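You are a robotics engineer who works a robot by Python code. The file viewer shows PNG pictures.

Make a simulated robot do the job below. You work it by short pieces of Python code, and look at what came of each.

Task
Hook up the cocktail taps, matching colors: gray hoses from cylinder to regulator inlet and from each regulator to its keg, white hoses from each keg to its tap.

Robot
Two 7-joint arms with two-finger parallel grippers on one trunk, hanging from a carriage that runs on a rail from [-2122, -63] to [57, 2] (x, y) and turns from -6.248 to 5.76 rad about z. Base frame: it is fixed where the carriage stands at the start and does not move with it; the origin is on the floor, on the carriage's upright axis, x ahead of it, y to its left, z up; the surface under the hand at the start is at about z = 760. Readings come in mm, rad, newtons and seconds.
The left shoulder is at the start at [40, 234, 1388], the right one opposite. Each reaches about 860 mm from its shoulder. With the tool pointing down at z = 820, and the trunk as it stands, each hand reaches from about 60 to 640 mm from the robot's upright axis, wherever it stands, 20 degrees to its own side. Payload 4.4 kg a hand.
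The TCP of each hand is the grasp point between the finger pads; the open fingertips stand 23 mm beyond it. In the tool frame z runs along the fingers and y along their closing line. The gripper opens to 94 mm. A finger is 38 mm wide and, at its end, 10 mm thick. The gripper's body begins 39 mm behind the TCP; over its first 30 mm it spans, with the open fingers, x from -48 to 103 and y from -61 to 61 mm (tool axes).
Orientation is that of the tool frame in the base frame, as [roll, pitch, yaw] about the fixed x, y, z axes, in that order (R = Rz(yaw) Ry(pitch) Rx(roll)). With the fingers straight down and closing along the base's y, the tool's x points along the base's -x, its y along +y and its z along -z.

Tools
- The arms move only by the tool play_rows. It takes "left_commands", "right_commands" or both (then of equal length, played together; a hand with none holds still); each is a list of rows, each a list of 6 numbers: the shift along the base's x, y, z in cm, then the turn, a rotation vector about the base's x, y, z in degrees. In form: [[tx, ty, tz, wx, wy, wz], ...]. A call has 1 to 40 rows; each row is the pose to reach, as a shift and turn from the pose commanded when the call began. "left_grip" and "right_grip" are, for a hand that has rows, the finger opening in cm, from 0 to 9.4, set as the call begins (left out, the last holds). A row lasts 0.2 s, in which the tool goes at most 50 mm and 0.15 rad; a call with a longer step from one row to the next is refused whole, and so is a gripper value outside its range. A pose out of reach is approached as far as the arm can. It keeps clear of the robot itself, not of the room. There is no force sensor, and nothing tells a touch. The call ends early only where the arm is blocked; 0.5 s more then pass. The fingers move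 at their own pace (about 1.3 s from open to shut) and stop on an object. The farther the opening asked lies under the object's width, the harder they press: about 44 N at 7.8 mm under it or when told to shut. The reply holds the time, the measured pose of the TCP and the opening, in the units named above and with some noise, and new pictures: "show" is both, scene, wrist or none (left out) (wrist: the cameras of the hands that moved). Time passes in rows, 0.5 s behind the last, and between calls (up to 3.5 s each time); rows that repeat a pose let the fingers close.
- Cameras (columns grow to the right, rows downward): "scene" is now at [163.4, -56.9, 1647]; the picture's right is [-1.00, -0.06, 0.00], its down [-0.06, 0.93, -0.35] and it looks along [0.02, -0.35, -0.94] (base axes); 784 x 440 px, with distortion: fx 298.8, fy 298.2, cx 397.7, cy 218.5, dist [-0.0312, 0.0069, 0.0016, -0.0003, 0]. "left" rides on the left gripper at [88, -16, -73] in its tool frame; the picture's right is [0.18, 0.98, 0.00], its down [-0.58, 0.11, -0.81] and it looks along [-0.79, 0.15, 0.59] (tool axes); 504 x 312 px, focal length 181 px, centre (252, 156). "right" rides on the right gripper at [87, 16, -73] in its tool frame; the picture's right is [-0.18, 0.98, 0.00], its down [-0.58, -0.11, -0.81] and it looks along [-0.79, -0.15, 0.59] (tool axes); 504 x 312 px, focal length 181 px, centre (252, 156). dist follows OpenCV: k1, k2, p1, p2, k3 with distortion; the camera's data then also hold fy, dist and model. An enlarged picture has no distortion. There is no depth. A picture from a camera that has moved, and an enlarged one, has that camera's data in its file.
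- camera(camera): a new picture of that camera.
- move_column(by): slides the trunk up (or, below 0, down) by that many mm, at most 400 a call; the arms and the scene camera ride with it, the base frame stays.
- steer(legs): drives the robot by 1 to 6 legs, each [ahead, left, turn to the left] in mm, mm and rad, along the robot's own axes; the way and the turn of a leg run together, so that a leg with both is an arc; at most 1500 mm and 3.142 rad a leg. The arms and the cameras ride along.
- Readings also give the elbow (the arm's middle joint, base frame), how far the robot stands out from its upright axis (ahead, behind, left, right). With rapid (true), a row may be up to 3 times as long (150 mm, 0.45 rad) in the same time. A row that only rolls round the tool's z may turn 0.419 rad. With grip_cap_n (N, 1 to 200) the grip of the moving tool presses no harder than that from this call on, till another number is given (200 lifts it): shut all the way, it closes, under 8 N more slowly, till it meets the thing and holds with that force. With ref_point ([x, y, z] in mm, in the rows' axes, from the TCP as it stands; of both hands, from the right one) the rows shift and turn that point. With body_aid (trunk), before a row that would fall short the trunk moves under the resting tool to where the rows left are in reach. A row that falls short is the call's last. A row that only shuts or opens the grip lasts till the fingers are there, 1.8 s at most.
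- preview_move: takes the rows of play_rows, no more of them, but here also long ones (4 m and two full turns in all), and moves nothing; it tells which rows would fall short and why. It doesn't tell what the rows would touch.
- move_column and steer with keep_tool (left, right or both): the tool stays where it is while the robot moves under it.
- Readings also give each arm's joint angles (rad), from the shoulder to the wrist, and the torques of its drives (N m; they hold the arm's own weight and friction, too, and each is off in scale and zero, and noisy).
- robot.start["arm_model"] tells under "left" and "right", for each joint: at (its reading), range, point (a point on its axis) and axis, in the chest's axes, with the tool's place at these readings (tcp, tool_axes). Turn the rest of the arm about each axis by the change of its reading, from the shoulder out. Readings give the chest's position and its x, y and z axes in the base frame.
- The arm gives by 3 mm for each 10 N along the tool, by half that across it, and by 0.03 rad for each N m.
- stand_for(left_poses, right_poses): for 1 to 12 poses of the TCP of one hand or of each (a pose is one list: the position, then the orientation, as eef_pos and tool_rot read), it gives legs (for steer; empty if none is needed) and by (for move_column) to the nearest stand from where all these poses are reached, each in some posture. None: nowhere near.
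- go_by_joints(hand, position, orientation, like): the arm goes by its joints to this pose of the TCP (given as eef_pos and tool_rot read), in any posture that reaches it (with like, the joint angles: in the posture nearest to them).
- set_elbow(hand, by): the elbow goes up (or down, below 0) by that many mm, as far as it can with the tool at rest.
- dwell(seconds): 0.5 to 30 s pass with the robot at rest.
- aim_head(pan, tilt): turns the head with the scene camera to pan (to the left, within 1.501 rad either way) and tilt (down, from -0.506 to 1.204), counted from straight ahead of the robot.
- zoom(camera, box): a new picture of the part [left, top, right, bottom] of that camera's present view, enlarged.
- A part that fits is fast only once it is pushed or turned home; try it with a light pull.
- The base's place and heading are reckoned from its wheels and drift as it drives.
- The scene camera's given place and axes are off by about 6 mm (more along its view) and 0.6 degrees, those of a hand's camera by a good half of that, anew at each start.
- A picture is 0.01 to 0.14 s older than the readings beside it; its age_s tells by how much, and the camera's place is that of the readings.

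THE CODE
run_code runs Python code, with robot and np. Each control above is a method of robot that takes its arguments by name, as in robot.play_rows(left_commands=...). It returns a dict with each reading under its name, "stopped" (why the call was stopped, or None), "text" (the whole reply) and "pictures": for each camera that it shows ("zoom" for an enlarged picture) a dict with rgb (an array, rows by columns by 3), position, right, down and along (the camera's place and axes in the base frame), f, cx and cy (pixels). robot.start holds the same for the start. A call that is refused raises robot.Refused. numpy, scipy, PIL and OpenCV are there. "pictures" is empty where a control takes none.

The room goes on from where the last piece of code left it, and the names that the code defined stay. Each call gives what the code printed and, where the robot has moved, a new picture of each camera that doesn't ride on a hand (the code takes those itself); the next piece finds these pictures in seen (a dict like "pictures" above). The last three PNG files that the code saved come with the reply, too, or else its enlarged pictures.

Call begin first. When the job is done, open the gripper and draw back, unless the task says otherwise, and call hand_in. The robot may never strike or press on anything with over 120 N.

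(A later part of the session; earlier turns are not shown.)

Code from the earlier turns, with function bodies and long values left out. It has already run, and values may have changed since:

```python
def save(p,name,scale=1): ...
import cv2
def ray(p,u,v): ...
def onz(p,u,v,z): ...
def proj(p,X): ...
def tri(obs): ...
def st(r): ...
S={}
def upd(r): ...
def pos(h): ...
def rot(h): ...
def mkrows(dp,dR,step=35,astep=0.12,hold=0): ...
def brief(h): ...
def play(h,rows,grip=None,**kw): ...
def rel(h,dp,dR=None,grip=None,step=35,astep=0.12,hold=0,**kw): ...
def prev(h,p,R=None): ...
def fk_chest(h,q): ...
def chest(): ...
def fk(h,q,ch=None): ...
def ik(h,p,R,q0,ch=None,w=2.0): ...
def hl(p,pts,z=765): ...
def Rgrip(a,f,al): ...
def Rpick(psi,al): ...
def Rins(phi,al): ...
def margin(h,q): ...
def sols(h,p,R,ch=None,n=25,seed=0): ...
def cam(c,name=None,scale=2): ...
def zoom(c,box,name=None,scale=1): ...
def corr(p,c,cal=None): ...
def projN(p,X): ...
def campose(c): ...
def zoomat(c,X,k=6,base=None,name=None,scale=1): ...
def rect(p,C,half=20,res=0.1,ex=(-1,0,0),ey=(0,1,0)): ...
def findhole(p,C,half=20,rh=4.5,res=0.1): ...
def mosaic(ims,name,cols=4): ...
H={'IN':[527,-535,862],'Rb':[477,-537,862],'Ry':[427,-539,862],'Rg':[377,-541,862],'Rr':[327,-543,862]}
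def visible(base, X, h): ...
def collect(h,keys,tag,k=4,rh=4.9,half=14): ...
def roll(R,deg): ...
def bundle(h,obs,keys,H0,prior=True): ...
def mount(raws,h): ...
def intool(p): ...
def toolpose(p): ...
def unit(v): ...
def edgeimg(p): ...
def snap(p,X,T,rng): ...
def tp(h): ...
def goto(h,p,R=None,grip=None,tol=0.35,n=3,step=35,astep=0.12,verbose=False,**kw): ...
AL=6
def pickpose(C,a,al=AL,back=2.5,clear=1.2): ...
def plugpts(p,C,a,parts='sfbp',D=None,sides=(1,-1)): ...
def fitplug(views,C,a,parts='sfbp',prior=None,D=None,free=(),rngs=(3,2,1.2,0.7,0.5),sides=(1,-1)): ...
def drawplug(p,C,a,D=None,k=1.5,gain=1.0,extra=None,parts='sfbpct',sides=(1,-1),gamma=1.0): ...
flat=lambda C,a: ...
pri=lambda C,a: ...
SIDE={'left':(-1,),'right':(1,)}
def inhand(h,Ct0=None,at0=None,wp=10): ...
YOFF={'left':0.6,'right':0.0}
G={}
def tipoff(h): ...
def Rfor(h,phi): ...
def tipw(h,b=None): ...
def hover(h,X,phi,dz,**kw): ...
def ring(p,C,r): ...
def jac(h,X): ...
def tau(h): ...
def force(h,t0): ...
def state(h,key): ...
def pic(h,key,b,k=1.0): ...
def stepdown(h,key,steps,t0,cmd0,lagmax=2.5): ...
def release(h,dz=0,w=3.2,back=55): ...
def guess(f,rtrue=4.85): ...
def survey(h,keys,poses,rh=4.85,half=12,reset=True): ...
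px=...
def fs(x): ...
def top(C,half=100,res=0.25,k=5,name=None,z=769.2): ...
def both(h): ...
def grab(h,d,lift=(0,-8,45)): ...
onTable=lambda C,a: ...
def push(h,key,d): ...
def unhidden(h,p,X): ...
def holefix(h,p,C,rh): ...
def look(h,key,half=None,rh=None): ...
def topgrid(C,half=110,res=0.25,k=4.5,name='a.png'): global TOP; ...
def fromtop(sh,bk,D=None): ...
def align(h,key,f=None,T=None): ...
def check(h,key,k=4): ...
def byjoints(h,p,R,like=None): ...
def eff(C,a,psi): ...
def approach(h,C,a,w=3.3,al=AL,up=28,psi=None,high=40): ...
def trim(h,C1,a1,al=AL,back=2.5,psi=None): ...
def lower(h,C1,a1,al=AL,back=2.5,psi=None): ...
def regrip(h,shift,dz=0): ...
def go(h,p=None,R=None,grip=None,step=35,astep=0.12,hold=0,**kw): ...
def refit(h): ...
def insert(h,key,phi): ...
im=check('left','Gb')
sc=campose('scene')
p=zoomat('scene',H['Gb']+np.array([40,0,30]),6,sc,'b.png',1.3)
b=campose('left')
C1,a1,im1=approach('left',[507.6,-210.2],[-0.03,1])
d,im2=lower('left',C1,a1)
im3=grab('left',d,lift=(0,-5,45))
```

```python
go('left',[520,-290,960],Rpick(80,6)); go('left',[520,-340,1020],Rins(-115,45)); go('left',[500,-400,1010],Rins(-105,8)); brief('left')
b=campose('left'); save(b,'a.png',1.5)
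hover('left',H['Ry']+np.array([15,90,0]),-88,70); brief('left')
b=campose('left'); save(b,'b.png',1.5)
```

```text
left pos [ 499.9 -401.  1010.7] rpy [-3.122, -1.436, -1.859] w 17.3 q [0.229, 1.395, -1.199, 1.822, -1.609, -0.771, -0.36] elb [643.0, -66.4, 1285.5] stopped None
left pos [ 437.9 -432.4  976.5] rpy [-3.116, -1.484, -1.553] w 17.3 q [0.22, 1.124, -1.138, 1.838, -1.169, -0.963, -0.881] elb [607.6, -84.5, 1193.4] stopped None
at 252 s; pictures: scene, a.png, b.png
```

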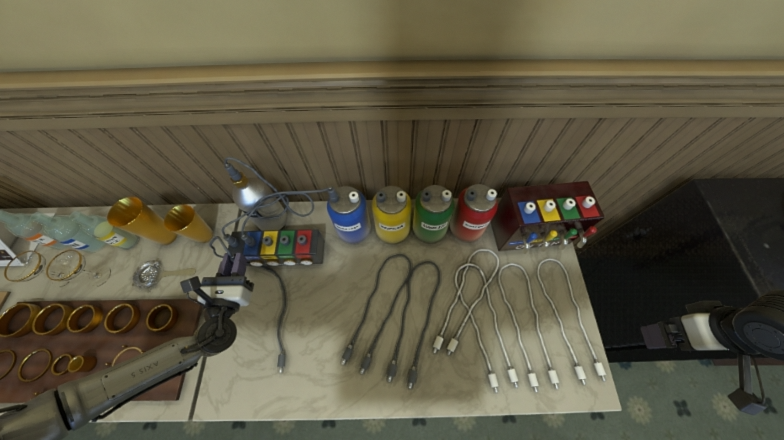

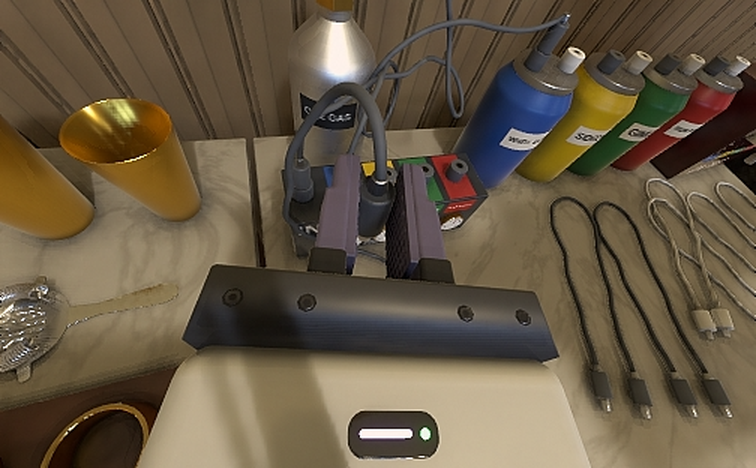

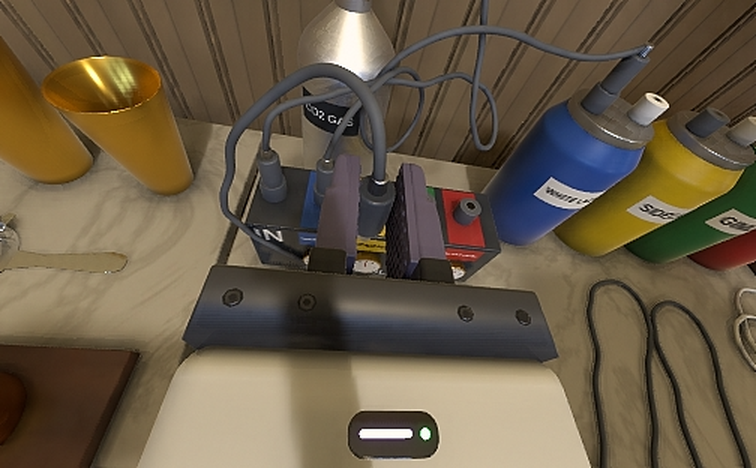

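```python
hover('left',H['Ry']+np.array([0,40,0]),-88,35)
ok,c=insert('left','Ry',-88); brief('left')
```

```text
refit: tip moved [-0.02 -0.04 -0.06] fit 0.073
hole [ 422.66 -541.96  868.  ] n 54 score 0.6 fit 0.046 d [ -2.55  -0.84 -17.84] axis [   0.4    0.2 -100. ]
hole [ 423.59 -542.31  868.84] n 33 score 0.6 fit 0.044 d [ -0.16  -1.01 -12.79] axis [   0.5    0.1 -100. ]
hole [ 423.92 -542.63  868.31] n 19 score 0.6 fit 0.039 d [ 0.95 -1.15 -3.87] axis [   0.4    0.  -100. ]
hole [ 424.13 -542.7   868.65] n 29 score 0.6 fit 0.039 d [ 0.22  0.51 -3.21] axis [   0.4    0.  -100. ]
  cmd -5.0 tip-hole [-0.54 -0.79 -4.15] lag 0.8 F [ 0.43 -2.83 -5.05]
  cmd -11.0 tip-hole [-0.67 -0.24 -8.68] lag 2.3 F [ 1.29 -5.12 -9.76]
  cmd -19.0 tip-hole [  0.15  -0.8  -13.25] lag 5.7 F [  1.81  -4.31 -14.67]
  cmd -22.0 tip-hole [  0.52  -0.36 -13.23] lag 8.8 F [  2.72  -6.68 -20.93]
  cmd -10.0 tip-hole [ -0.53  -0.34 -11.53] lag -1.5 F [-0.3   3.82 11.76]
  cmd -13.8 tip-hole [ -1.05  -0.45 -11.54] lag 2.3 F [ 1.43 -1.14  0.52]
seat -13.2 CHECK
left pos [ 423.7 -525.1  896.6] rpy [3.129, -1.484, -1.522] w 17.3 q [0.375, 0.82, -1.161, 1.349, -1.323, -0.803, -0.707] elb [534.9, -143.7, 1123.1] stopped None
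at 263 s; pictures: scene, a.png
```

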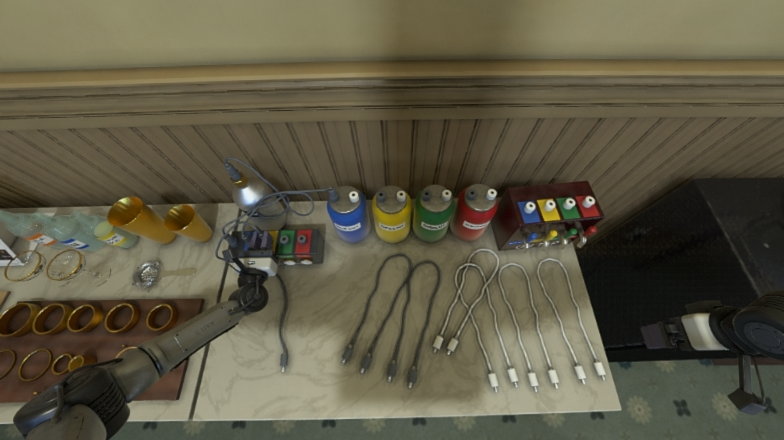

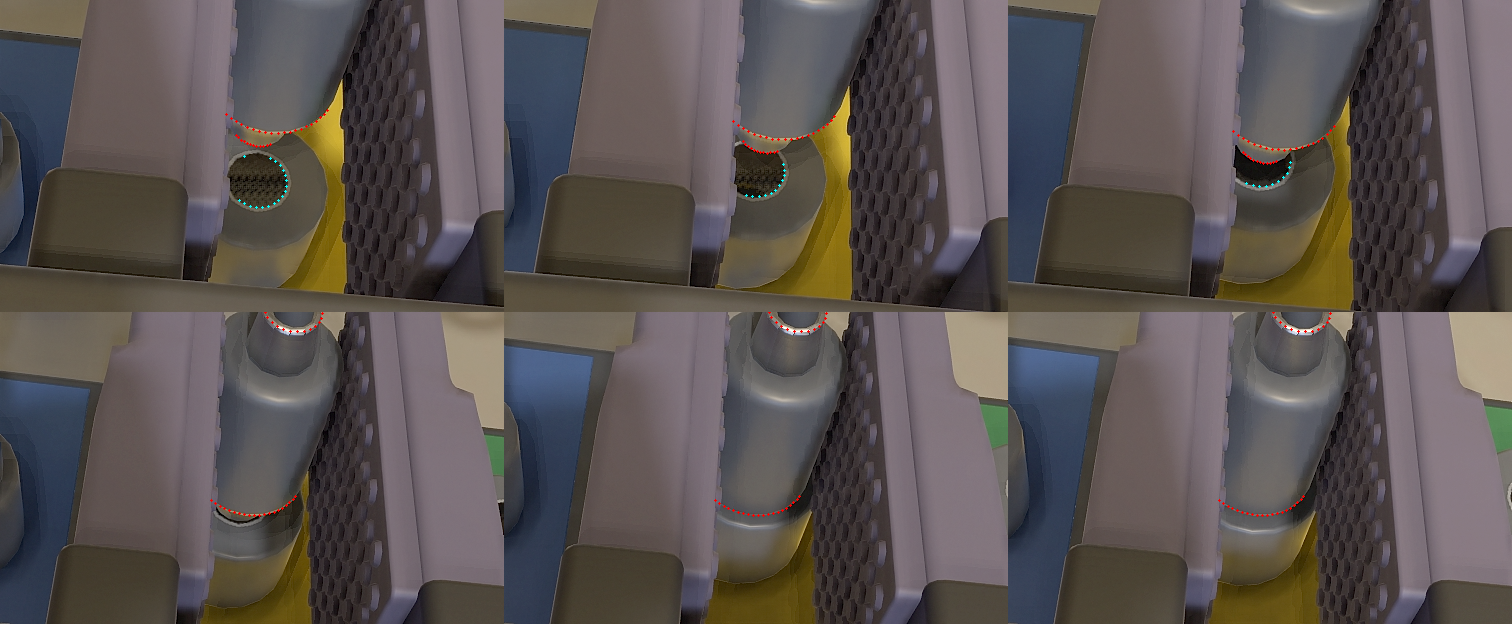

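```python
t0=tau('left')
c,ims=stepdown('left','Ry',[5,3,-7.5,-2.3,5,-3],t0,c,lagmax=12)
mosaic(ims,'a.png',3)
```

```text
cmd -18.8 tip-hole [ -0.61  -0.77 -14.01] lag 4.8 F [  1.32  -3.82 -10.53] w 17.3
cmd -21.8 tip-hole [ -0.47  -0.88 -14.5 ] lag 7.3 F [  3.02  -7.36 -18.83] w 17.3
cmd -14.3 tip-hole [ -0.97  -0.93 -13.97] lag 0.4 F [ 0.26 -1.32 -1.62] w 17.3
cmd -12.0 tip-hole [ -0.75  -0.85 -13.96] lag -1.9 F [-1.94  1.64  7.71] w 17.3
cmd -17.0 tip-hole [ -0.48  -1.09 -14.14] lag 2.9 F [-0.71 -2.73 -6.45] w 17.3
cmd -14.0 tip-hole [ -0.19  -0.49 -14.24] lag -0.2 F [-1.32 -2.36 -0.55] w 17.3
at 266 s; pictures: scene, a.png
```

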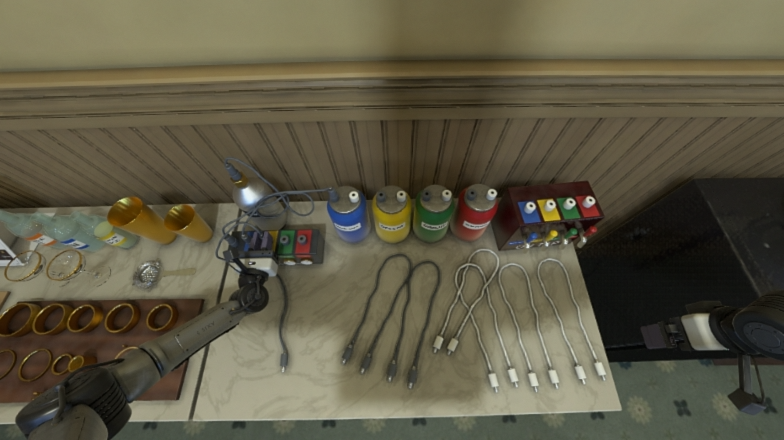

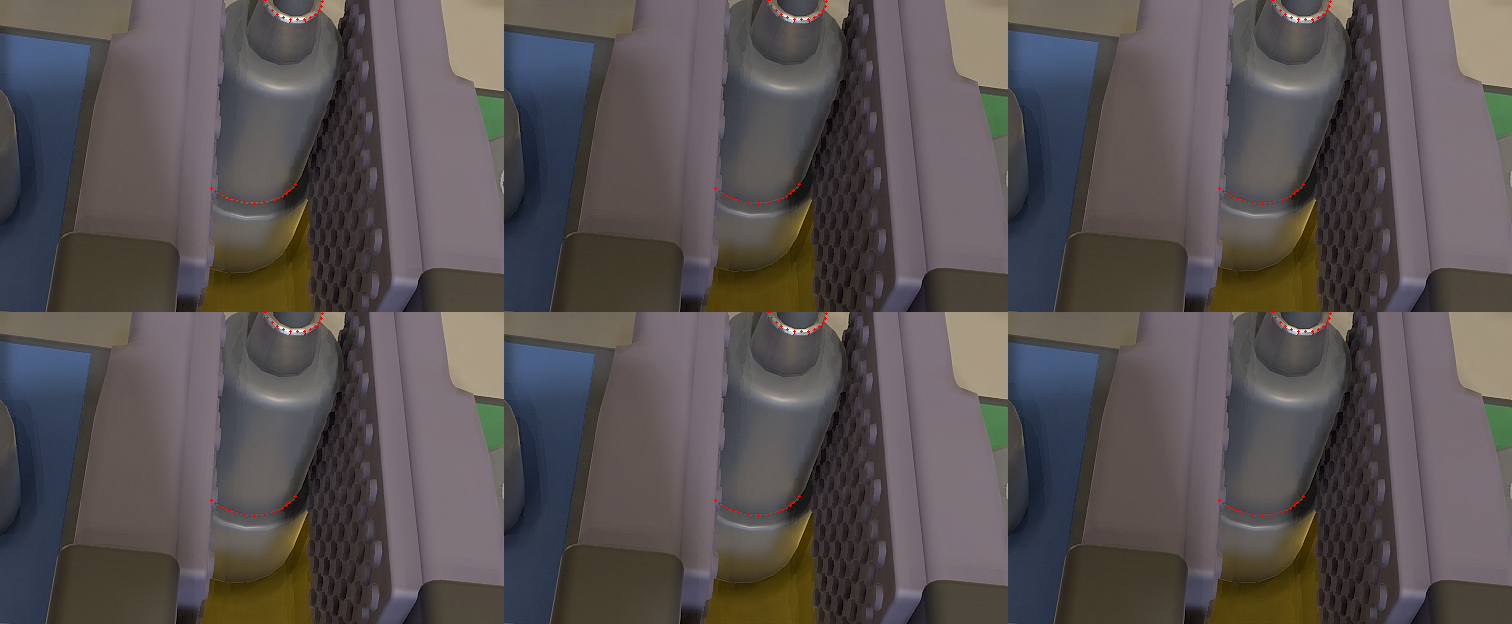

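```python
def push(h,key,d):
    assert np.hypot(*d[:2])<1.6
    t0=tau(h); c=-d[2]; ims=[]
    def step(dz,dxy=(0,0),picture=True):
        nonlocal c
        rel(h,[dxy[0],dxy[1],-dz],step=2.5,hold=1); c-=dz; b,e=state(h,key); F=force(h,t0)
        print('  cmd',round(c,1),'tip-hole',e,'lag',round(e[2]-c,1),'F',F)
        if picture: ims.append(pic(h,key,b))
        return e[2],F
    z,F=step(c+5,d[:2]*0.7)
    if z>-2.3 and F[2]<-6: print('JAM at the mouth'); return False,c,ims
    z,F=step(6,picture=False)
    if z>-5.5: print('JAM'); return False,c,ims
    z1,F=step(8.5,picture=False); z2,F=step(3)
    if z2>-12.6 or z1-z2>1.4:
        z1=z2; z2,F=step(2.5)
        if z2>-12.6: print('NOT HOME'); return False,c,ims
    seat=(z1+z2)/2
    z3,F=step(c-(seat+1.8)); ok=z3<seat+1.2
    z4,F=step(8,picture=False); step(-5.8,picture=False); print('seat',round(seat,1),'holds' if ok else 'CHECK')
    return ok,c,ims
release('left'); im=check('left','Ry'); 
go('left',[460,-380,980]); go('left',[520,-260,1000],Rpick(90,6)); brief('left')
sc=campose('scene'); p=zoomat('scene',[380,-480,850],2.3,sc); mosaic([im,p['rgb']],'a.png',2)
topgrid([350,-250],name='b.png')
```

```text
left pos [ 522.4 -262.7 1000.5] rpy [3.141, 0.1, -1.573] w 32.3 q [0.288, 1.587, -1.014, 2.11, 1.227, -1.035, -2.529] elb [655.5, -56.0, 1359.4] stopped None
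at 273 s; pictures: scene, a.png, b.png
```

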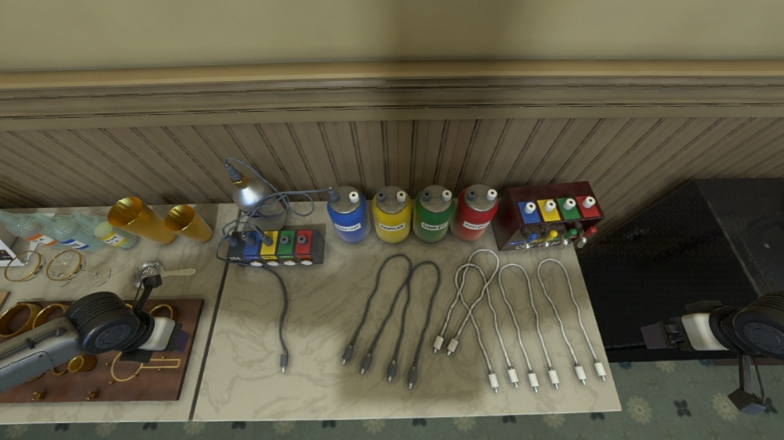

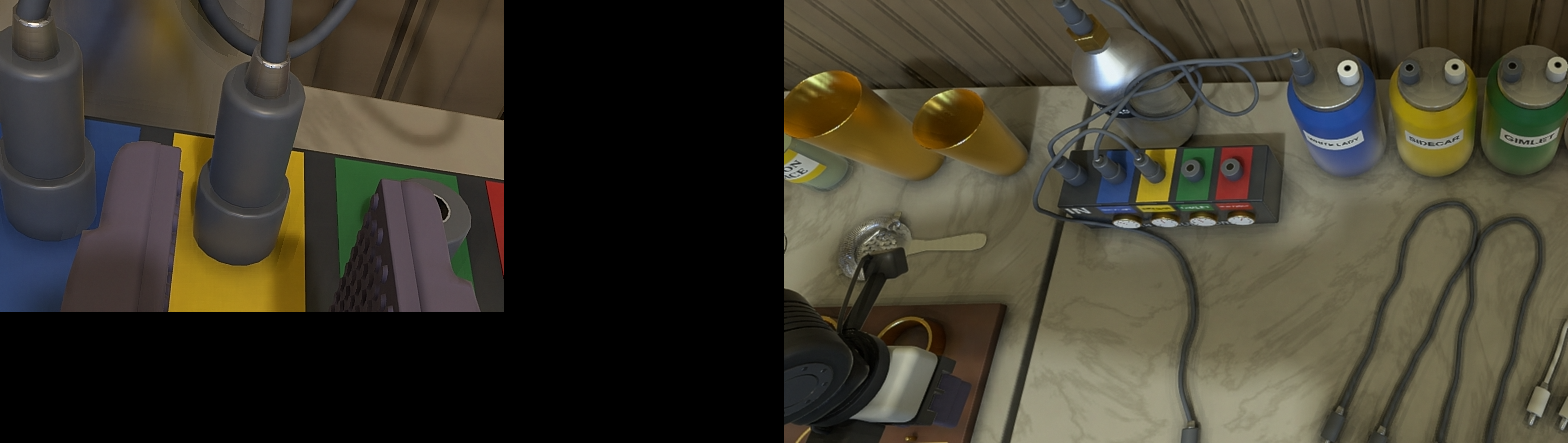

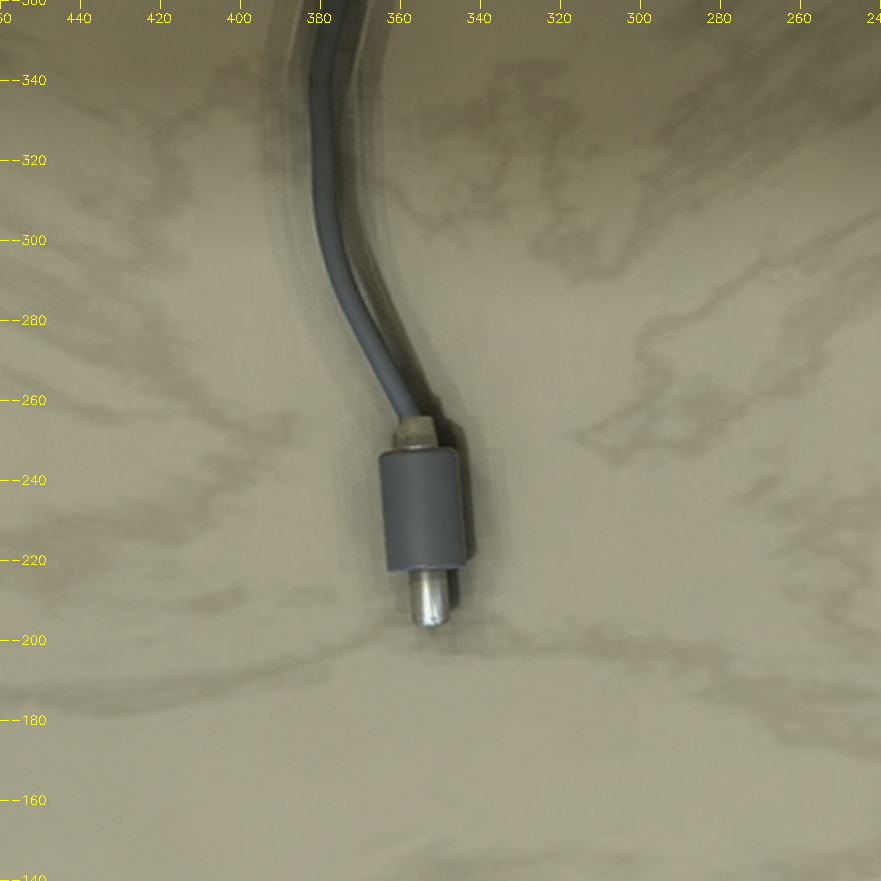

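```python
def pick(h,C0,a0,w=3.3,psi=None,lift=(0,-5,45),high=40,al=AL):
    C1,a1,im1=approach(h,C0,a0,w=w,psi=psi,high=high,al=al); mosaic([im1],'a.png')
    d,im2=lower(h,C1,a1,psi=psi,al=al); mosaic([im1,im2],'a.png')
    im3=grab(h,d,lift=lift); mosaic([im1,im2,im3],'a.png',3)
    assert 15.5<S[h+'_grip_width']<19.5 and -26<G[h][0][0]<-21 and G[h][0][2]<21.5,'poor grip'
C0,a0=fromtop((427,569),(415,417))
go('left',[380,-250,900],Rpick(93,6)); pick('left',C0,a0)
go('left',[380,-330,1000],Rpick(90,6)); go('left',[420,-440,1120],Rins(-90,50)); go('left',[420,-500,1300],Rins(-90,40)); brief('left')
b=campose('left'); save(b,'b.png',1.5)
```

```text
top [ 353.25 -217.75  769.2 ] -> [ 353.22 -217.49  769.2 ] [-0.07  1.   -0.  ] 0.04
seen [ 354.07 -217.55  769.77] [-0.08  1.    0.  ] 0.033 guess off [ 0.84 -0.06  0.57]
low [ 352.88 -218.3   769.17] [-0.08  1.    0.  ] 0.028 in tool [-21.52   0.66  20.11] z 787.5
  trim [-0.19 -0.36 -1.3 ]
w 17.5
in hand [-22.88   0.64  19.27] [-1.   -0.    0.09] pitch 5.2 fit 0.044
left pos [ 422.2 -502.7 1301.2] rpy [3.14, -0.871, -1.572] w 17.5 q [0.894, 1.278, -0.691, 2.21, 0.916, -1.255, -2.297] elb [635.7, -146.4, 1312.2] stopped None
at 287 s; pictures: scene, a.png, b.png
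```

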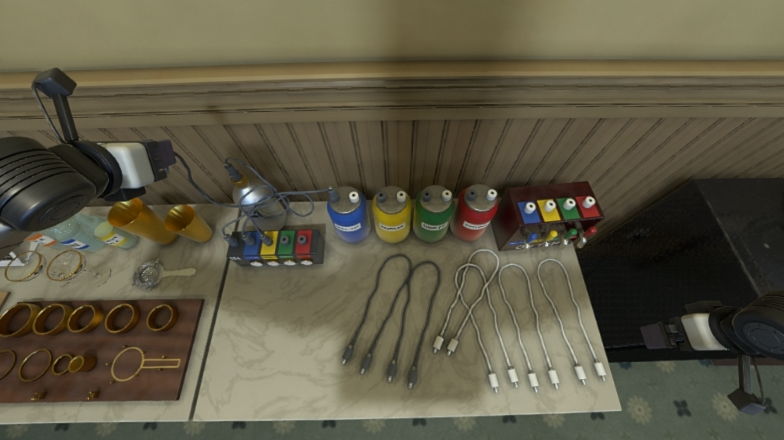

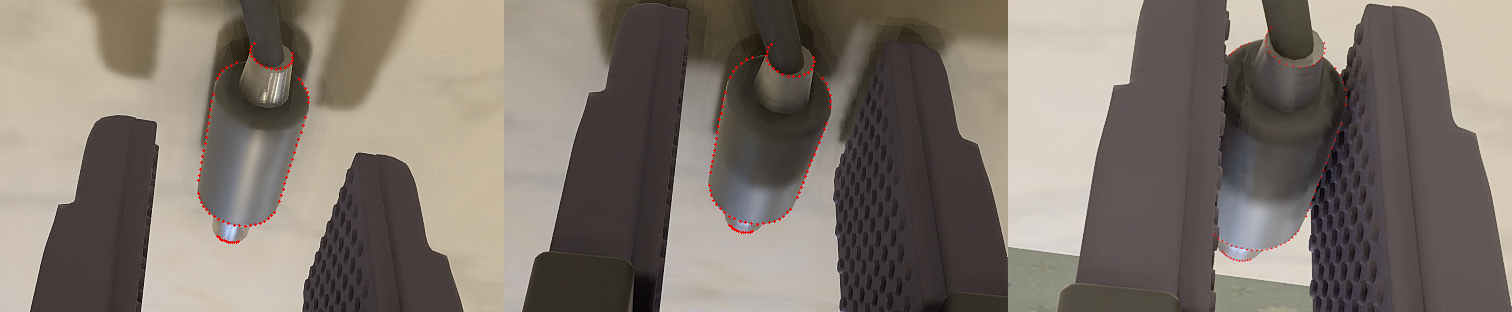

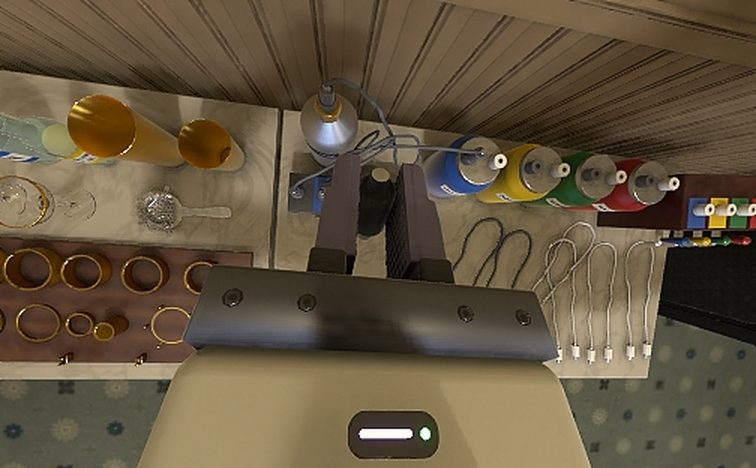

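```python
go('left',[300,-600,1220],Rins(-90,25)); go('left',[230,-665,1120],Rins(-90,12)); go('left',[170,-668,1085],Rins(-90,10)); brief('left')
sc=campose('scene'); p1=zoomat('scene',[250,-620,970],3,sc); b1=campose('left')
go('left',[95,-660,1070],Rins(-92,6)); brief('left')
sc=campose('scene'); p2=zoomat('scene',[250,-620,970],3,sc); b=campose('left')
mosaic([p1['rgb'],p2['rgb']],'a.png',2); mosaic([cv2.resize(x['rgb'],None,fx=1.5,fy=1.5) for x in (b1,b)],'b.png',2)
```

```text
left pos [ 170.3 -667.2 1085.9] rpy [3.13, -1.394, -1.56] w 17.5 q [0.665, 0.37, -0.939, 1.522, -0.513, -0.859, -1.857] elb [393.6, -270.2, 1105.4] stopped None
left pos [  94.4 -660.3 1069.4] rpy [-3.132, -1.466, -1.616] w 17.5 q [0.648, 0.213, -0.979, 1.407, -0.733, -0.843, -1.754] elb [337.5, -270.3, 1090.7] stopped None
at 292 s; pictures: scene, a.png, b.png
```

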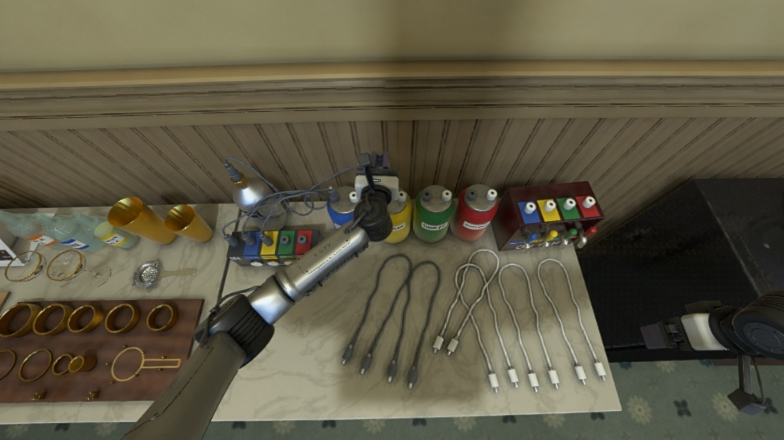

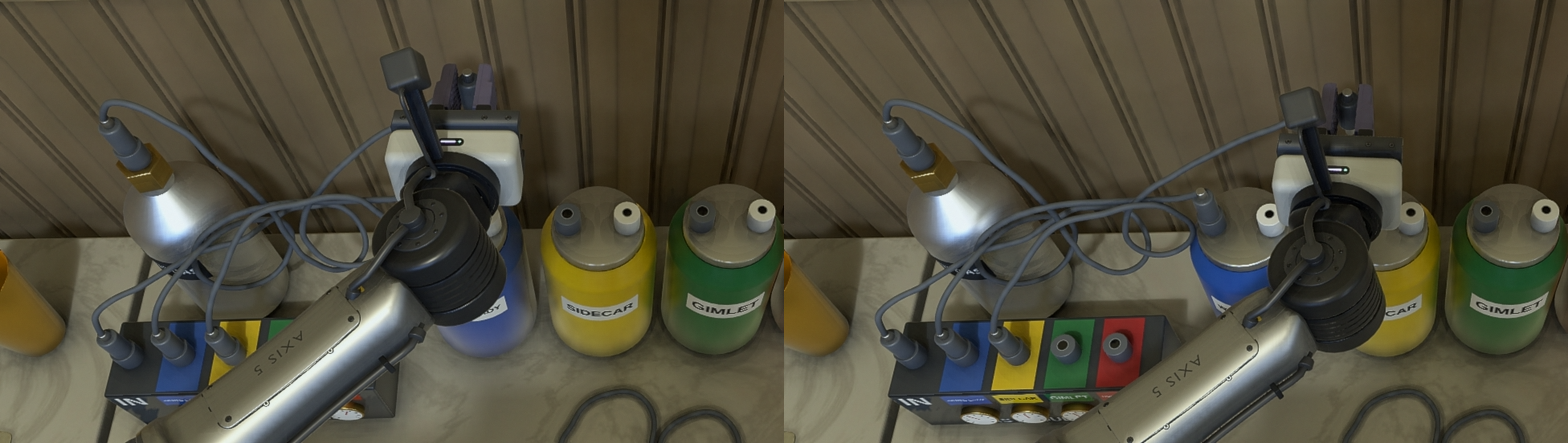

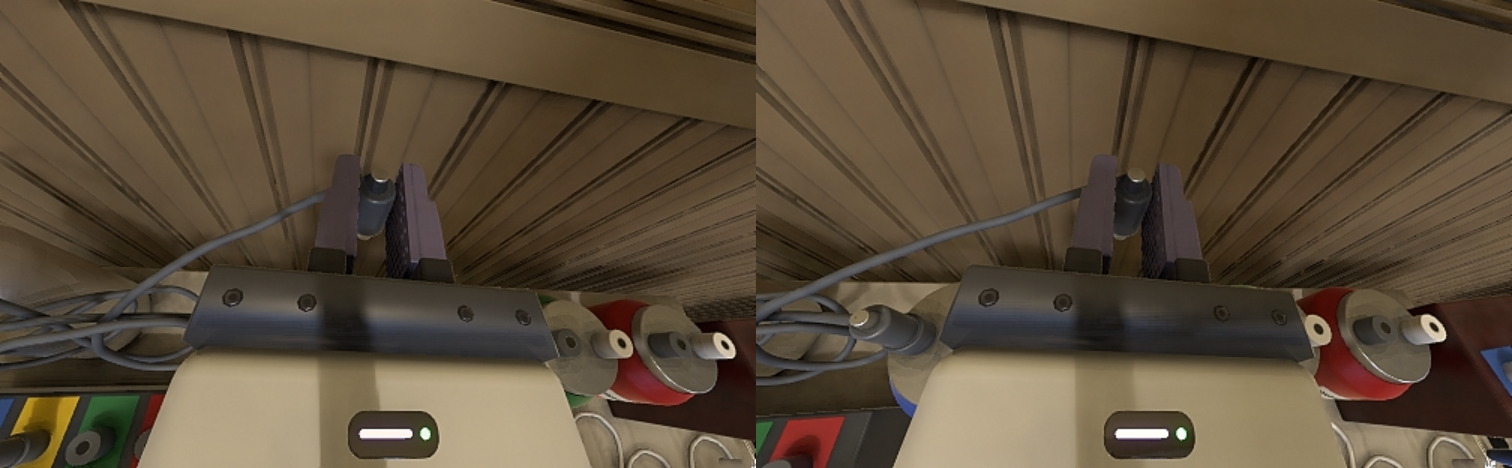

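```python
hover('left',H['Gy']+np.array([0,-22,0]),-92,28)
ok,c=insert('left','Gy',-92); brief('left')
```

```text
refit: tip moved [-0.01  0.1  -0.15] fit 0.064
hole [  94.69 -633.23  968.77] n 50 score 0.6 fit 0.07 d [ -0.48  -0.68 -20.27] axis [   0.5    0.7 -100. ]
hole [  95.96 -632.54  968.8 ] n 33 score 0.6 fit 0.041 d [  0.01  -0.43 -10.5 ] axis [   0.5    0.8 -100. ]
hole [  95.16 -631.17  967.9 ] n 31 score 0.59 fit 0.039 d [ 0.21  1.52 -4.29] axis [   0.3    0.9 -100. ]
hole [  93.77 -632.52  967.49] n 33 score 0.6 fit 0.039 d [-0.3  -0.31 -4.18] axis [   0.3    0.9 -100. ]
  cmd -5.0 tip-hole [-0.75  0.98 -3.6 ] lag 1.4 F [-2.39 -2.14 -4.23]
  cmd -11.0 tip-hole [-0.57  0.7  -7.88] lag 3.1 F [-2.6  -4.72 -8.78]
  cmd -19.5 tip-hole [  0.24   0.42 -12.64] lag 6.9 F [ -3.55  -7.19 -15.51]
  cmd -22.5 tip-hole [  0.01   0.18 -12.48] lag 10.0 F [ -2.78  -7.54 -20.87]
  cmd -25.0 tip-hole [ -0.32   0.53 -12.68] lag 12.3 F [ -2.88  -8.27 -25.84]
  cmd -10.8 tip-hole [ -0.18   1.07 -13.02] lag -2.2 F [-2.5  -0.75  7.46]
  cmd -18.8 tip-hole [ -0.54   0.86 -12.63] lag 6.1 F [-2.63 -3.43 -9.24]
  cmd -13.0 tip-hole [ -0.71   0.44 -12.76] lag 0.2 F [-4.02 -4.69  1.57]
seat -12.6 holds
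left pos [  96.2 -615.5  994.4] rpy [-3.138, -1.481, -1.604] w 17.5 q [0.513, 0.209, -1.005, 1.354, -0.983, -0.827, -1.548] elb [333.2, -231.4, 1058.6] stopped None
at 304 s; pictures: scene, a.png
```

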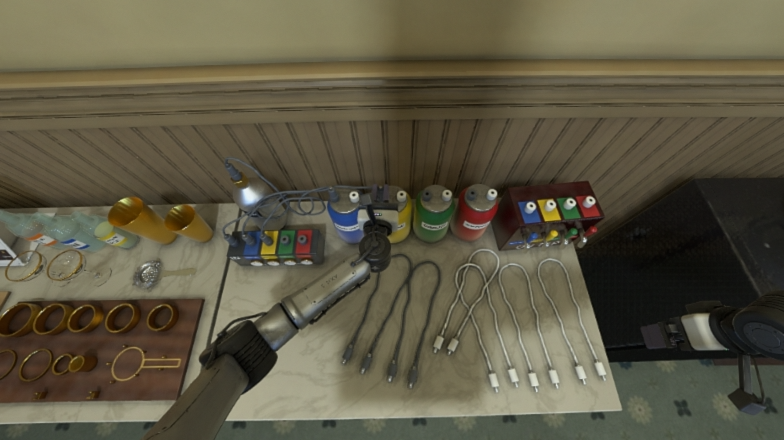

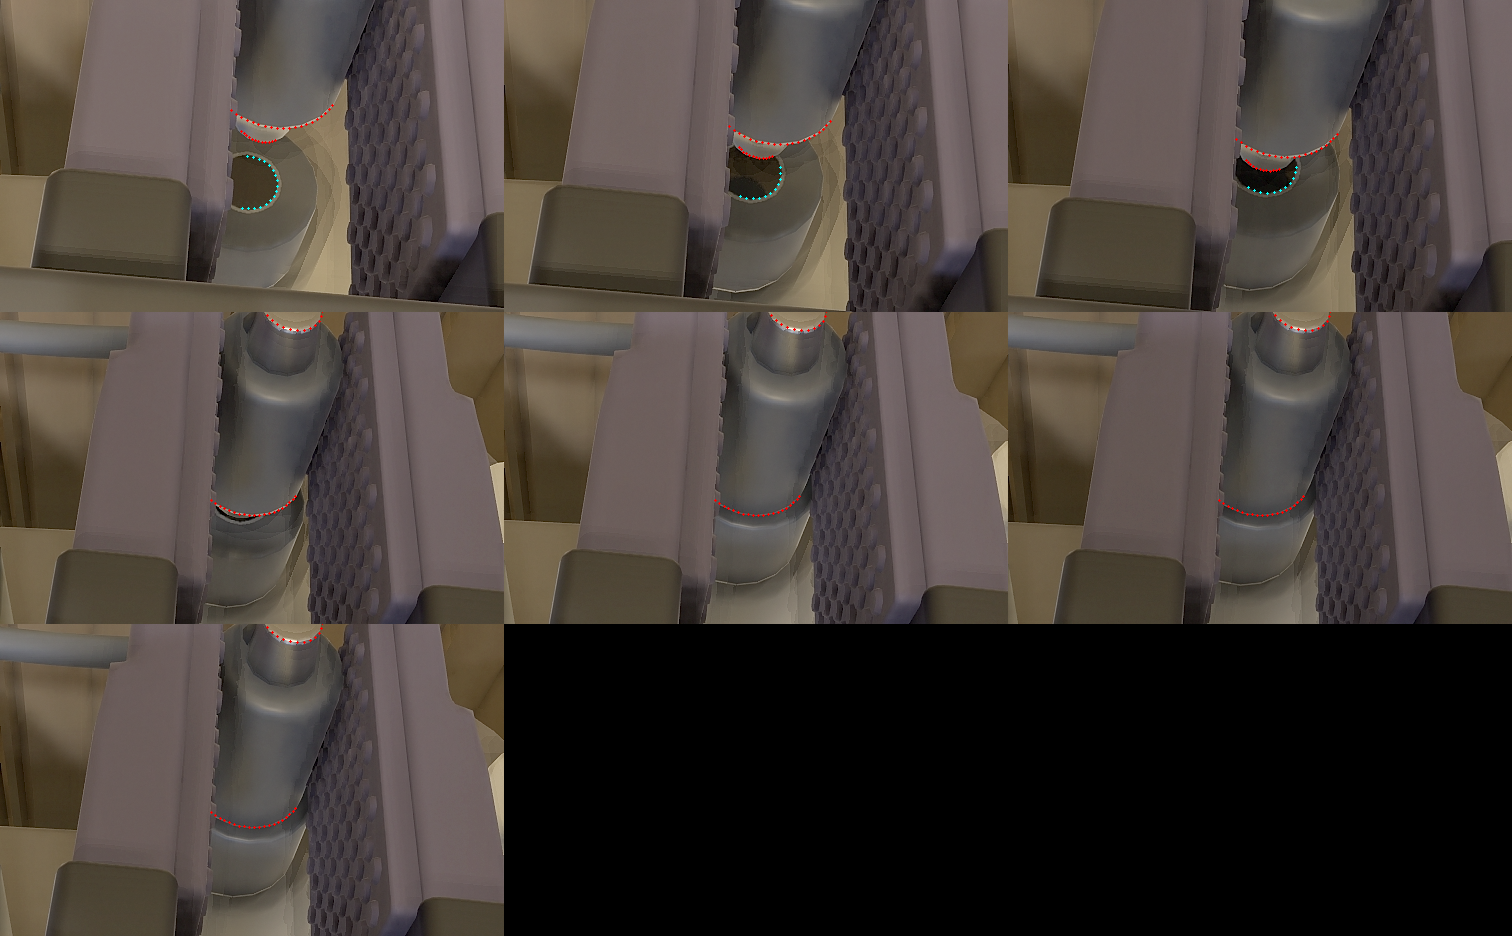

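```python
for k in px: H[k][2]=969.0
release('left'); im=check('left','Gy'); 
go('left',[150,-430,1030]); go('left',[420,-300,1000],Rins(-90,50)); brief('left')
sc=campose('scene'); p=zoomat('scene',[220,-560,900],2.8,sc); mosaic([im,p['rgb']],'a.png',2)
topgrid([90,-260],half=130,res=0.3,k=4,name='b.png')
```

```text
left pos [ 420.7 -302.2  999.3] rpy [3.135, -0.703, -1.565] w 32.4 q [-0.063, 1.44, -0.894, 2.347, -0.122, -0.866, -1.576] elb [648.3, -48.0, 1299.9] stopped None
at 310 s; pictures: scene, a.png, b.png
```

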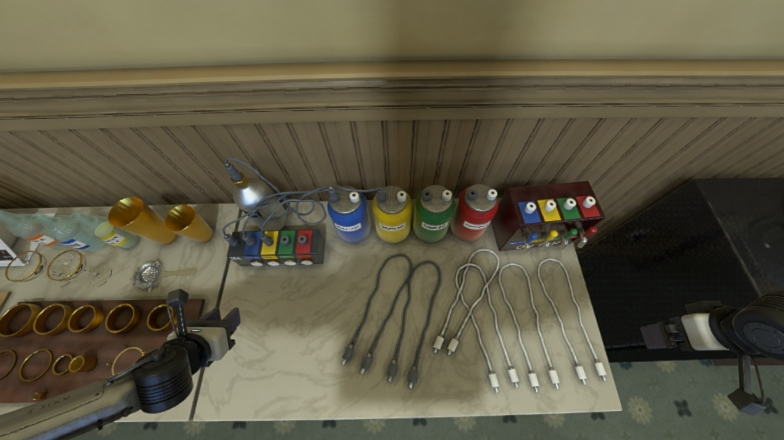

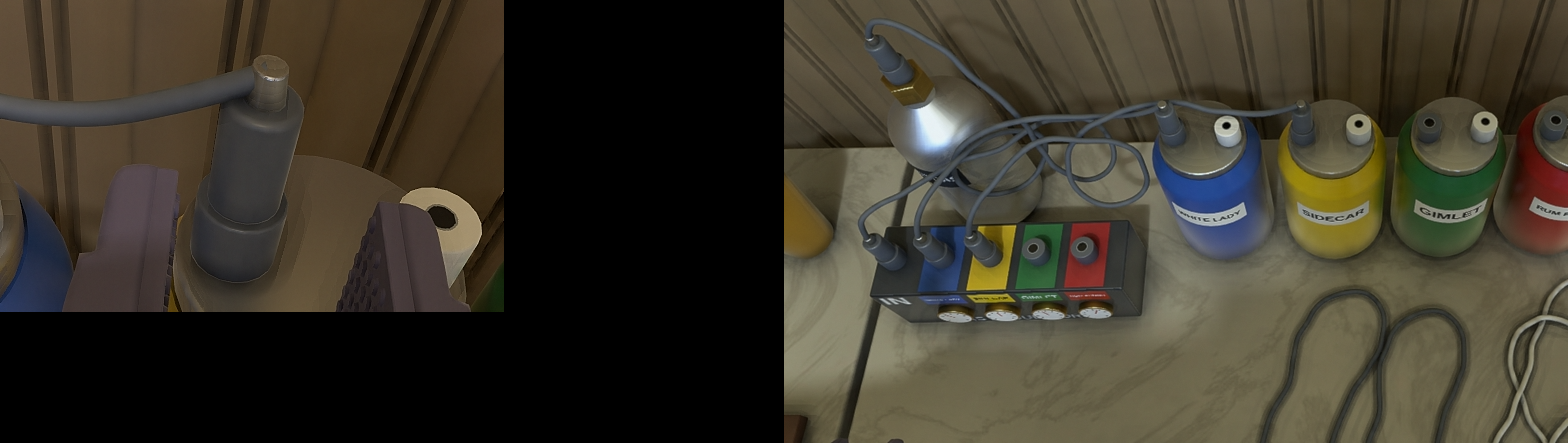

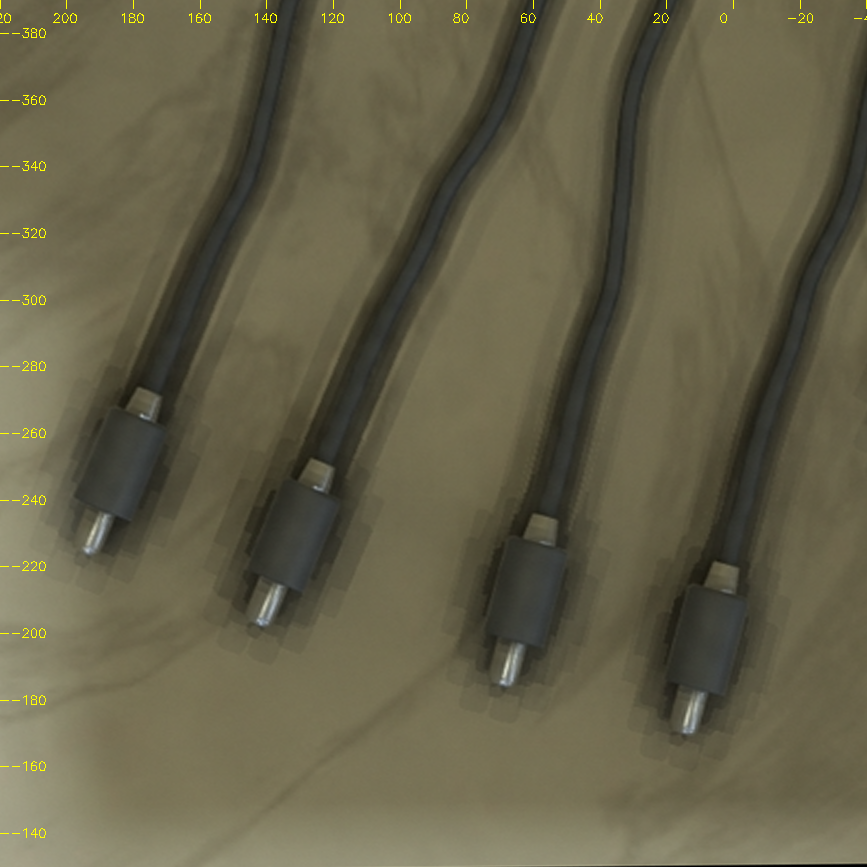

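```python
C0,a0=fromtop((103,511),(146,390))
go('left',[220,-260,930],Rpick(75,6)); pick('left',C0,a0); brief('left')
go('left',[230,-310,930],Rpick(80,6)); go('left',[310,-370,970],Rins(-95,45)); hover('left',H['Rg']+np.array([10,90,0]),-88,60); brief('left')
b=campose('left'); save(b,'b.png',1.5)
```

```text
top [ 189.1 -236.7  769.2] -> [ 189.66 -237.16  769.2 ] [ 0.39  0.92 -0.  ] 0.1
seen [ 190.03 -238.85  769.28] [ 0.38  0.92 -0.01] 0.062 guess off [ 0.37 -1.7   0.08]
low [ 190.06 -239.48  769.45] [ 0.38  0.92 -0.01] 0.057 in tool [-21.43   1.93  18.71] z 786.3
  trim [-1.44 -0.09 -0.02]
w 17.0
in hand [-24.71   0.76  19.77] [-1.   -0.    0.08] pitch 4.6 fit 0.075
left pos [ 180.2 -265.7  833.1] rpy [3.14, 0.098, -1.963] w 17.0 q [0.312, 0.585, -1.239, 1.878, 0.555, -1.503, -2.363] elb [464.5, -147.0, 1066.3] stopped None
left pos [ 384.7 -435.2  967.5] rpy [3.082, -1.491, -1.48] w 17.2 q [-0.133, 0.836, -0.611, 1.857, -1.253, -0.709, -1.15] elb [545.9, -24.1, 1109.8] stopped None
at 325 s; pictures: scene, a.png, b.png
```

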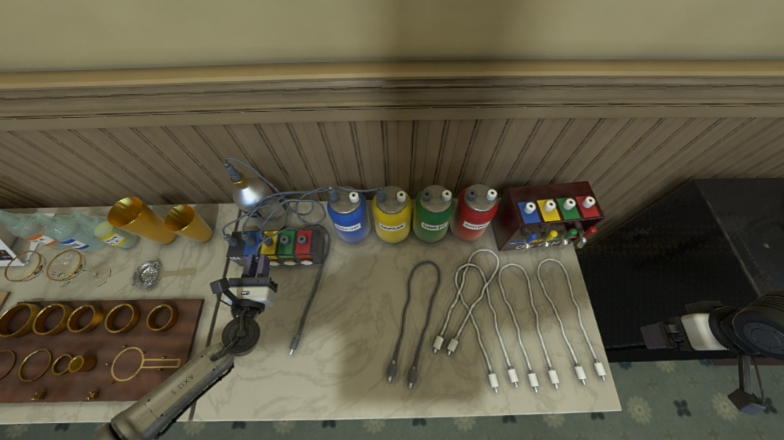

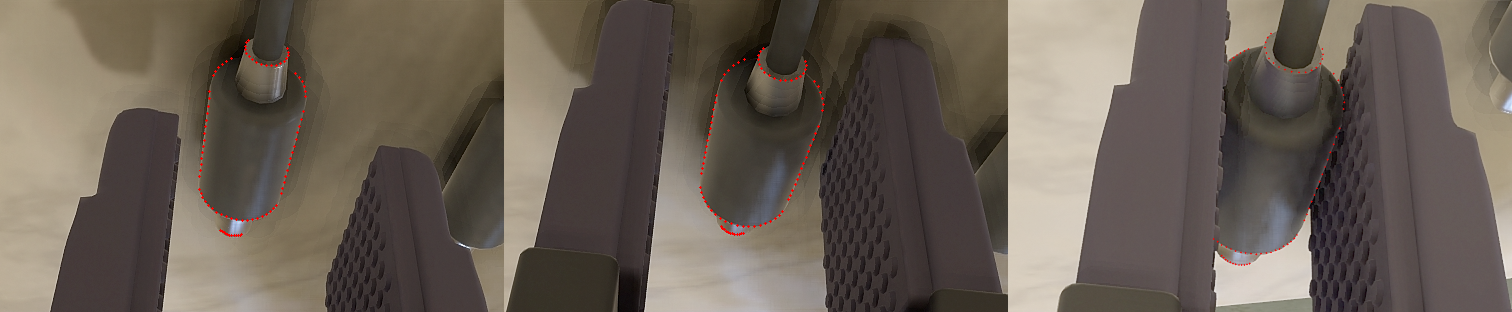

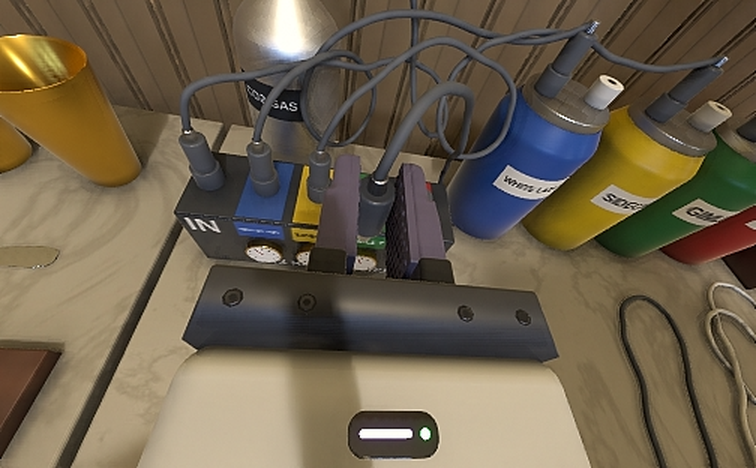

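```python
def inhand(h,Ct0=None,at0=None,wp=10,parts='sfbct'):
    Ct0=np.array([-22,YOFF[h],19.2]) if Ct0 is None else Ct0; at0=np.array([-0.9945,0,0.1045]) if at0 is None else at0
    b=campose(h); c_,R_=toolpose(b); v=intool(zoomat(h,c_+R_.apply(Ct0+[12,0,-1]),5,b))
    pri=lambda C,a:np.array([(C[1]-YOFF[h])*0.5,a[1]*30,(a[2]-at0[2])*wp])
    Ct,at,_,e=fitplug([v],Ct0,at0,parts,prior=pri,sides=SIDE[h],rngs=(3,2,1.2,0.7,0.5,0.4))
    print('in hand',Ct,at,'pitch',round(np.degrees(np.arcsin(at[2])),1),'fit',round(e,3))
    return Ct,at,drawplug(v,Ct,at,k=1.5,gamma=0.6,sides=SIDE[h],parts='sfbct')
A1=inhand('left'); A2=inhand('left',parts='sfbt',wp=30)
mosaic([A1[2],A2[2]],'b.png',2)
G['left']=((A1[0]+A2[0]+G['left'][0])/3,unit(A1[1]+A2[1]+G['left'][1]))
hover('left',H['Rg']+np.array([0,40,0]),-88,35)
ok,c=insert('left','Rg',-88); brief('left')
```

```text
in hand [-23.89   0.69  19.12] [-1.   -0.    0.07] pitch 4.1 fit 0.068
in hand [-22.46   0.31  17.91] [-1.   0.   0.1] pitch 5.6 fit 0.04
refit: tip moved [-0.07 -0.1  -0.13] fit 0.043
hole [ 375.04 -545.66  868.22] n 37 score 0.6 fit 0.043 d [ -0.51  -2.96 -19.45] axis [   0.1    0.7 -100. ]
hole [ 373.63 -544.47  868.82] n 40 score 0.6 fit 0.047 d [ -0.67   0.94 -11.4 ] axis [   0.3    0.4 -100. ]
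hole [ 373.36 -544.11  869.32] n 27 score 0.6 fit 0.035 d [ 0.3  -0.3  -3.25] axis [   0.1    0.7 -100. ]
  cmd -5.0 tip-hole [-1.04 -0.31 -2.3 ] lag 2.7 F [ 0.05 -2.71 -3.57]
  cmd -11.0 tip-hole [-1.07 -0.28 -7.88] lag 3.1 F [-0.09 -5.43 -8.49]
  cmd -19.5 tip-hole [  0.23  -1.12 -12.83] lag 6.7 F [  2.17  -7.64 -17.47]
  cmd -22.5 tip-hole [ -0.29  -0.36 -12.56] lag 9.9 F [  1.9  -10.43 -24.62]
  cmd -25.0 tip-hole [  0.19  -1.07 -13.35] lag 11.6 F [  1.54 -10.47 -30.93]
  cmd -11.2 tip-hole [ -0.63  -1.08 -13.53] lag -2.4 F [-0.87 -1.1   4.94]
  cmd -19.2 tip-hole [ -0.64  -0.99 -12.81] lag 6.4 F [  1.34  -5.48 -10.95]
  cmd -13.4 tip-hole [ -0.83  -1.1  -13.69] lag -0.3 F [-0.79  0.34  4.71]
seat -13.0 holds
left pos [ 373.5 -528.   894.5] rpy [3.133, -1.485, -1.519] w 17.2 q [0.136, 0.609, -0.695, 1.389, -1.484, -0.581, -0.923] elb [477.0, -100.1, 1060.5] stopped None
at 337 s; pictures: scene, b.png, a.png
```

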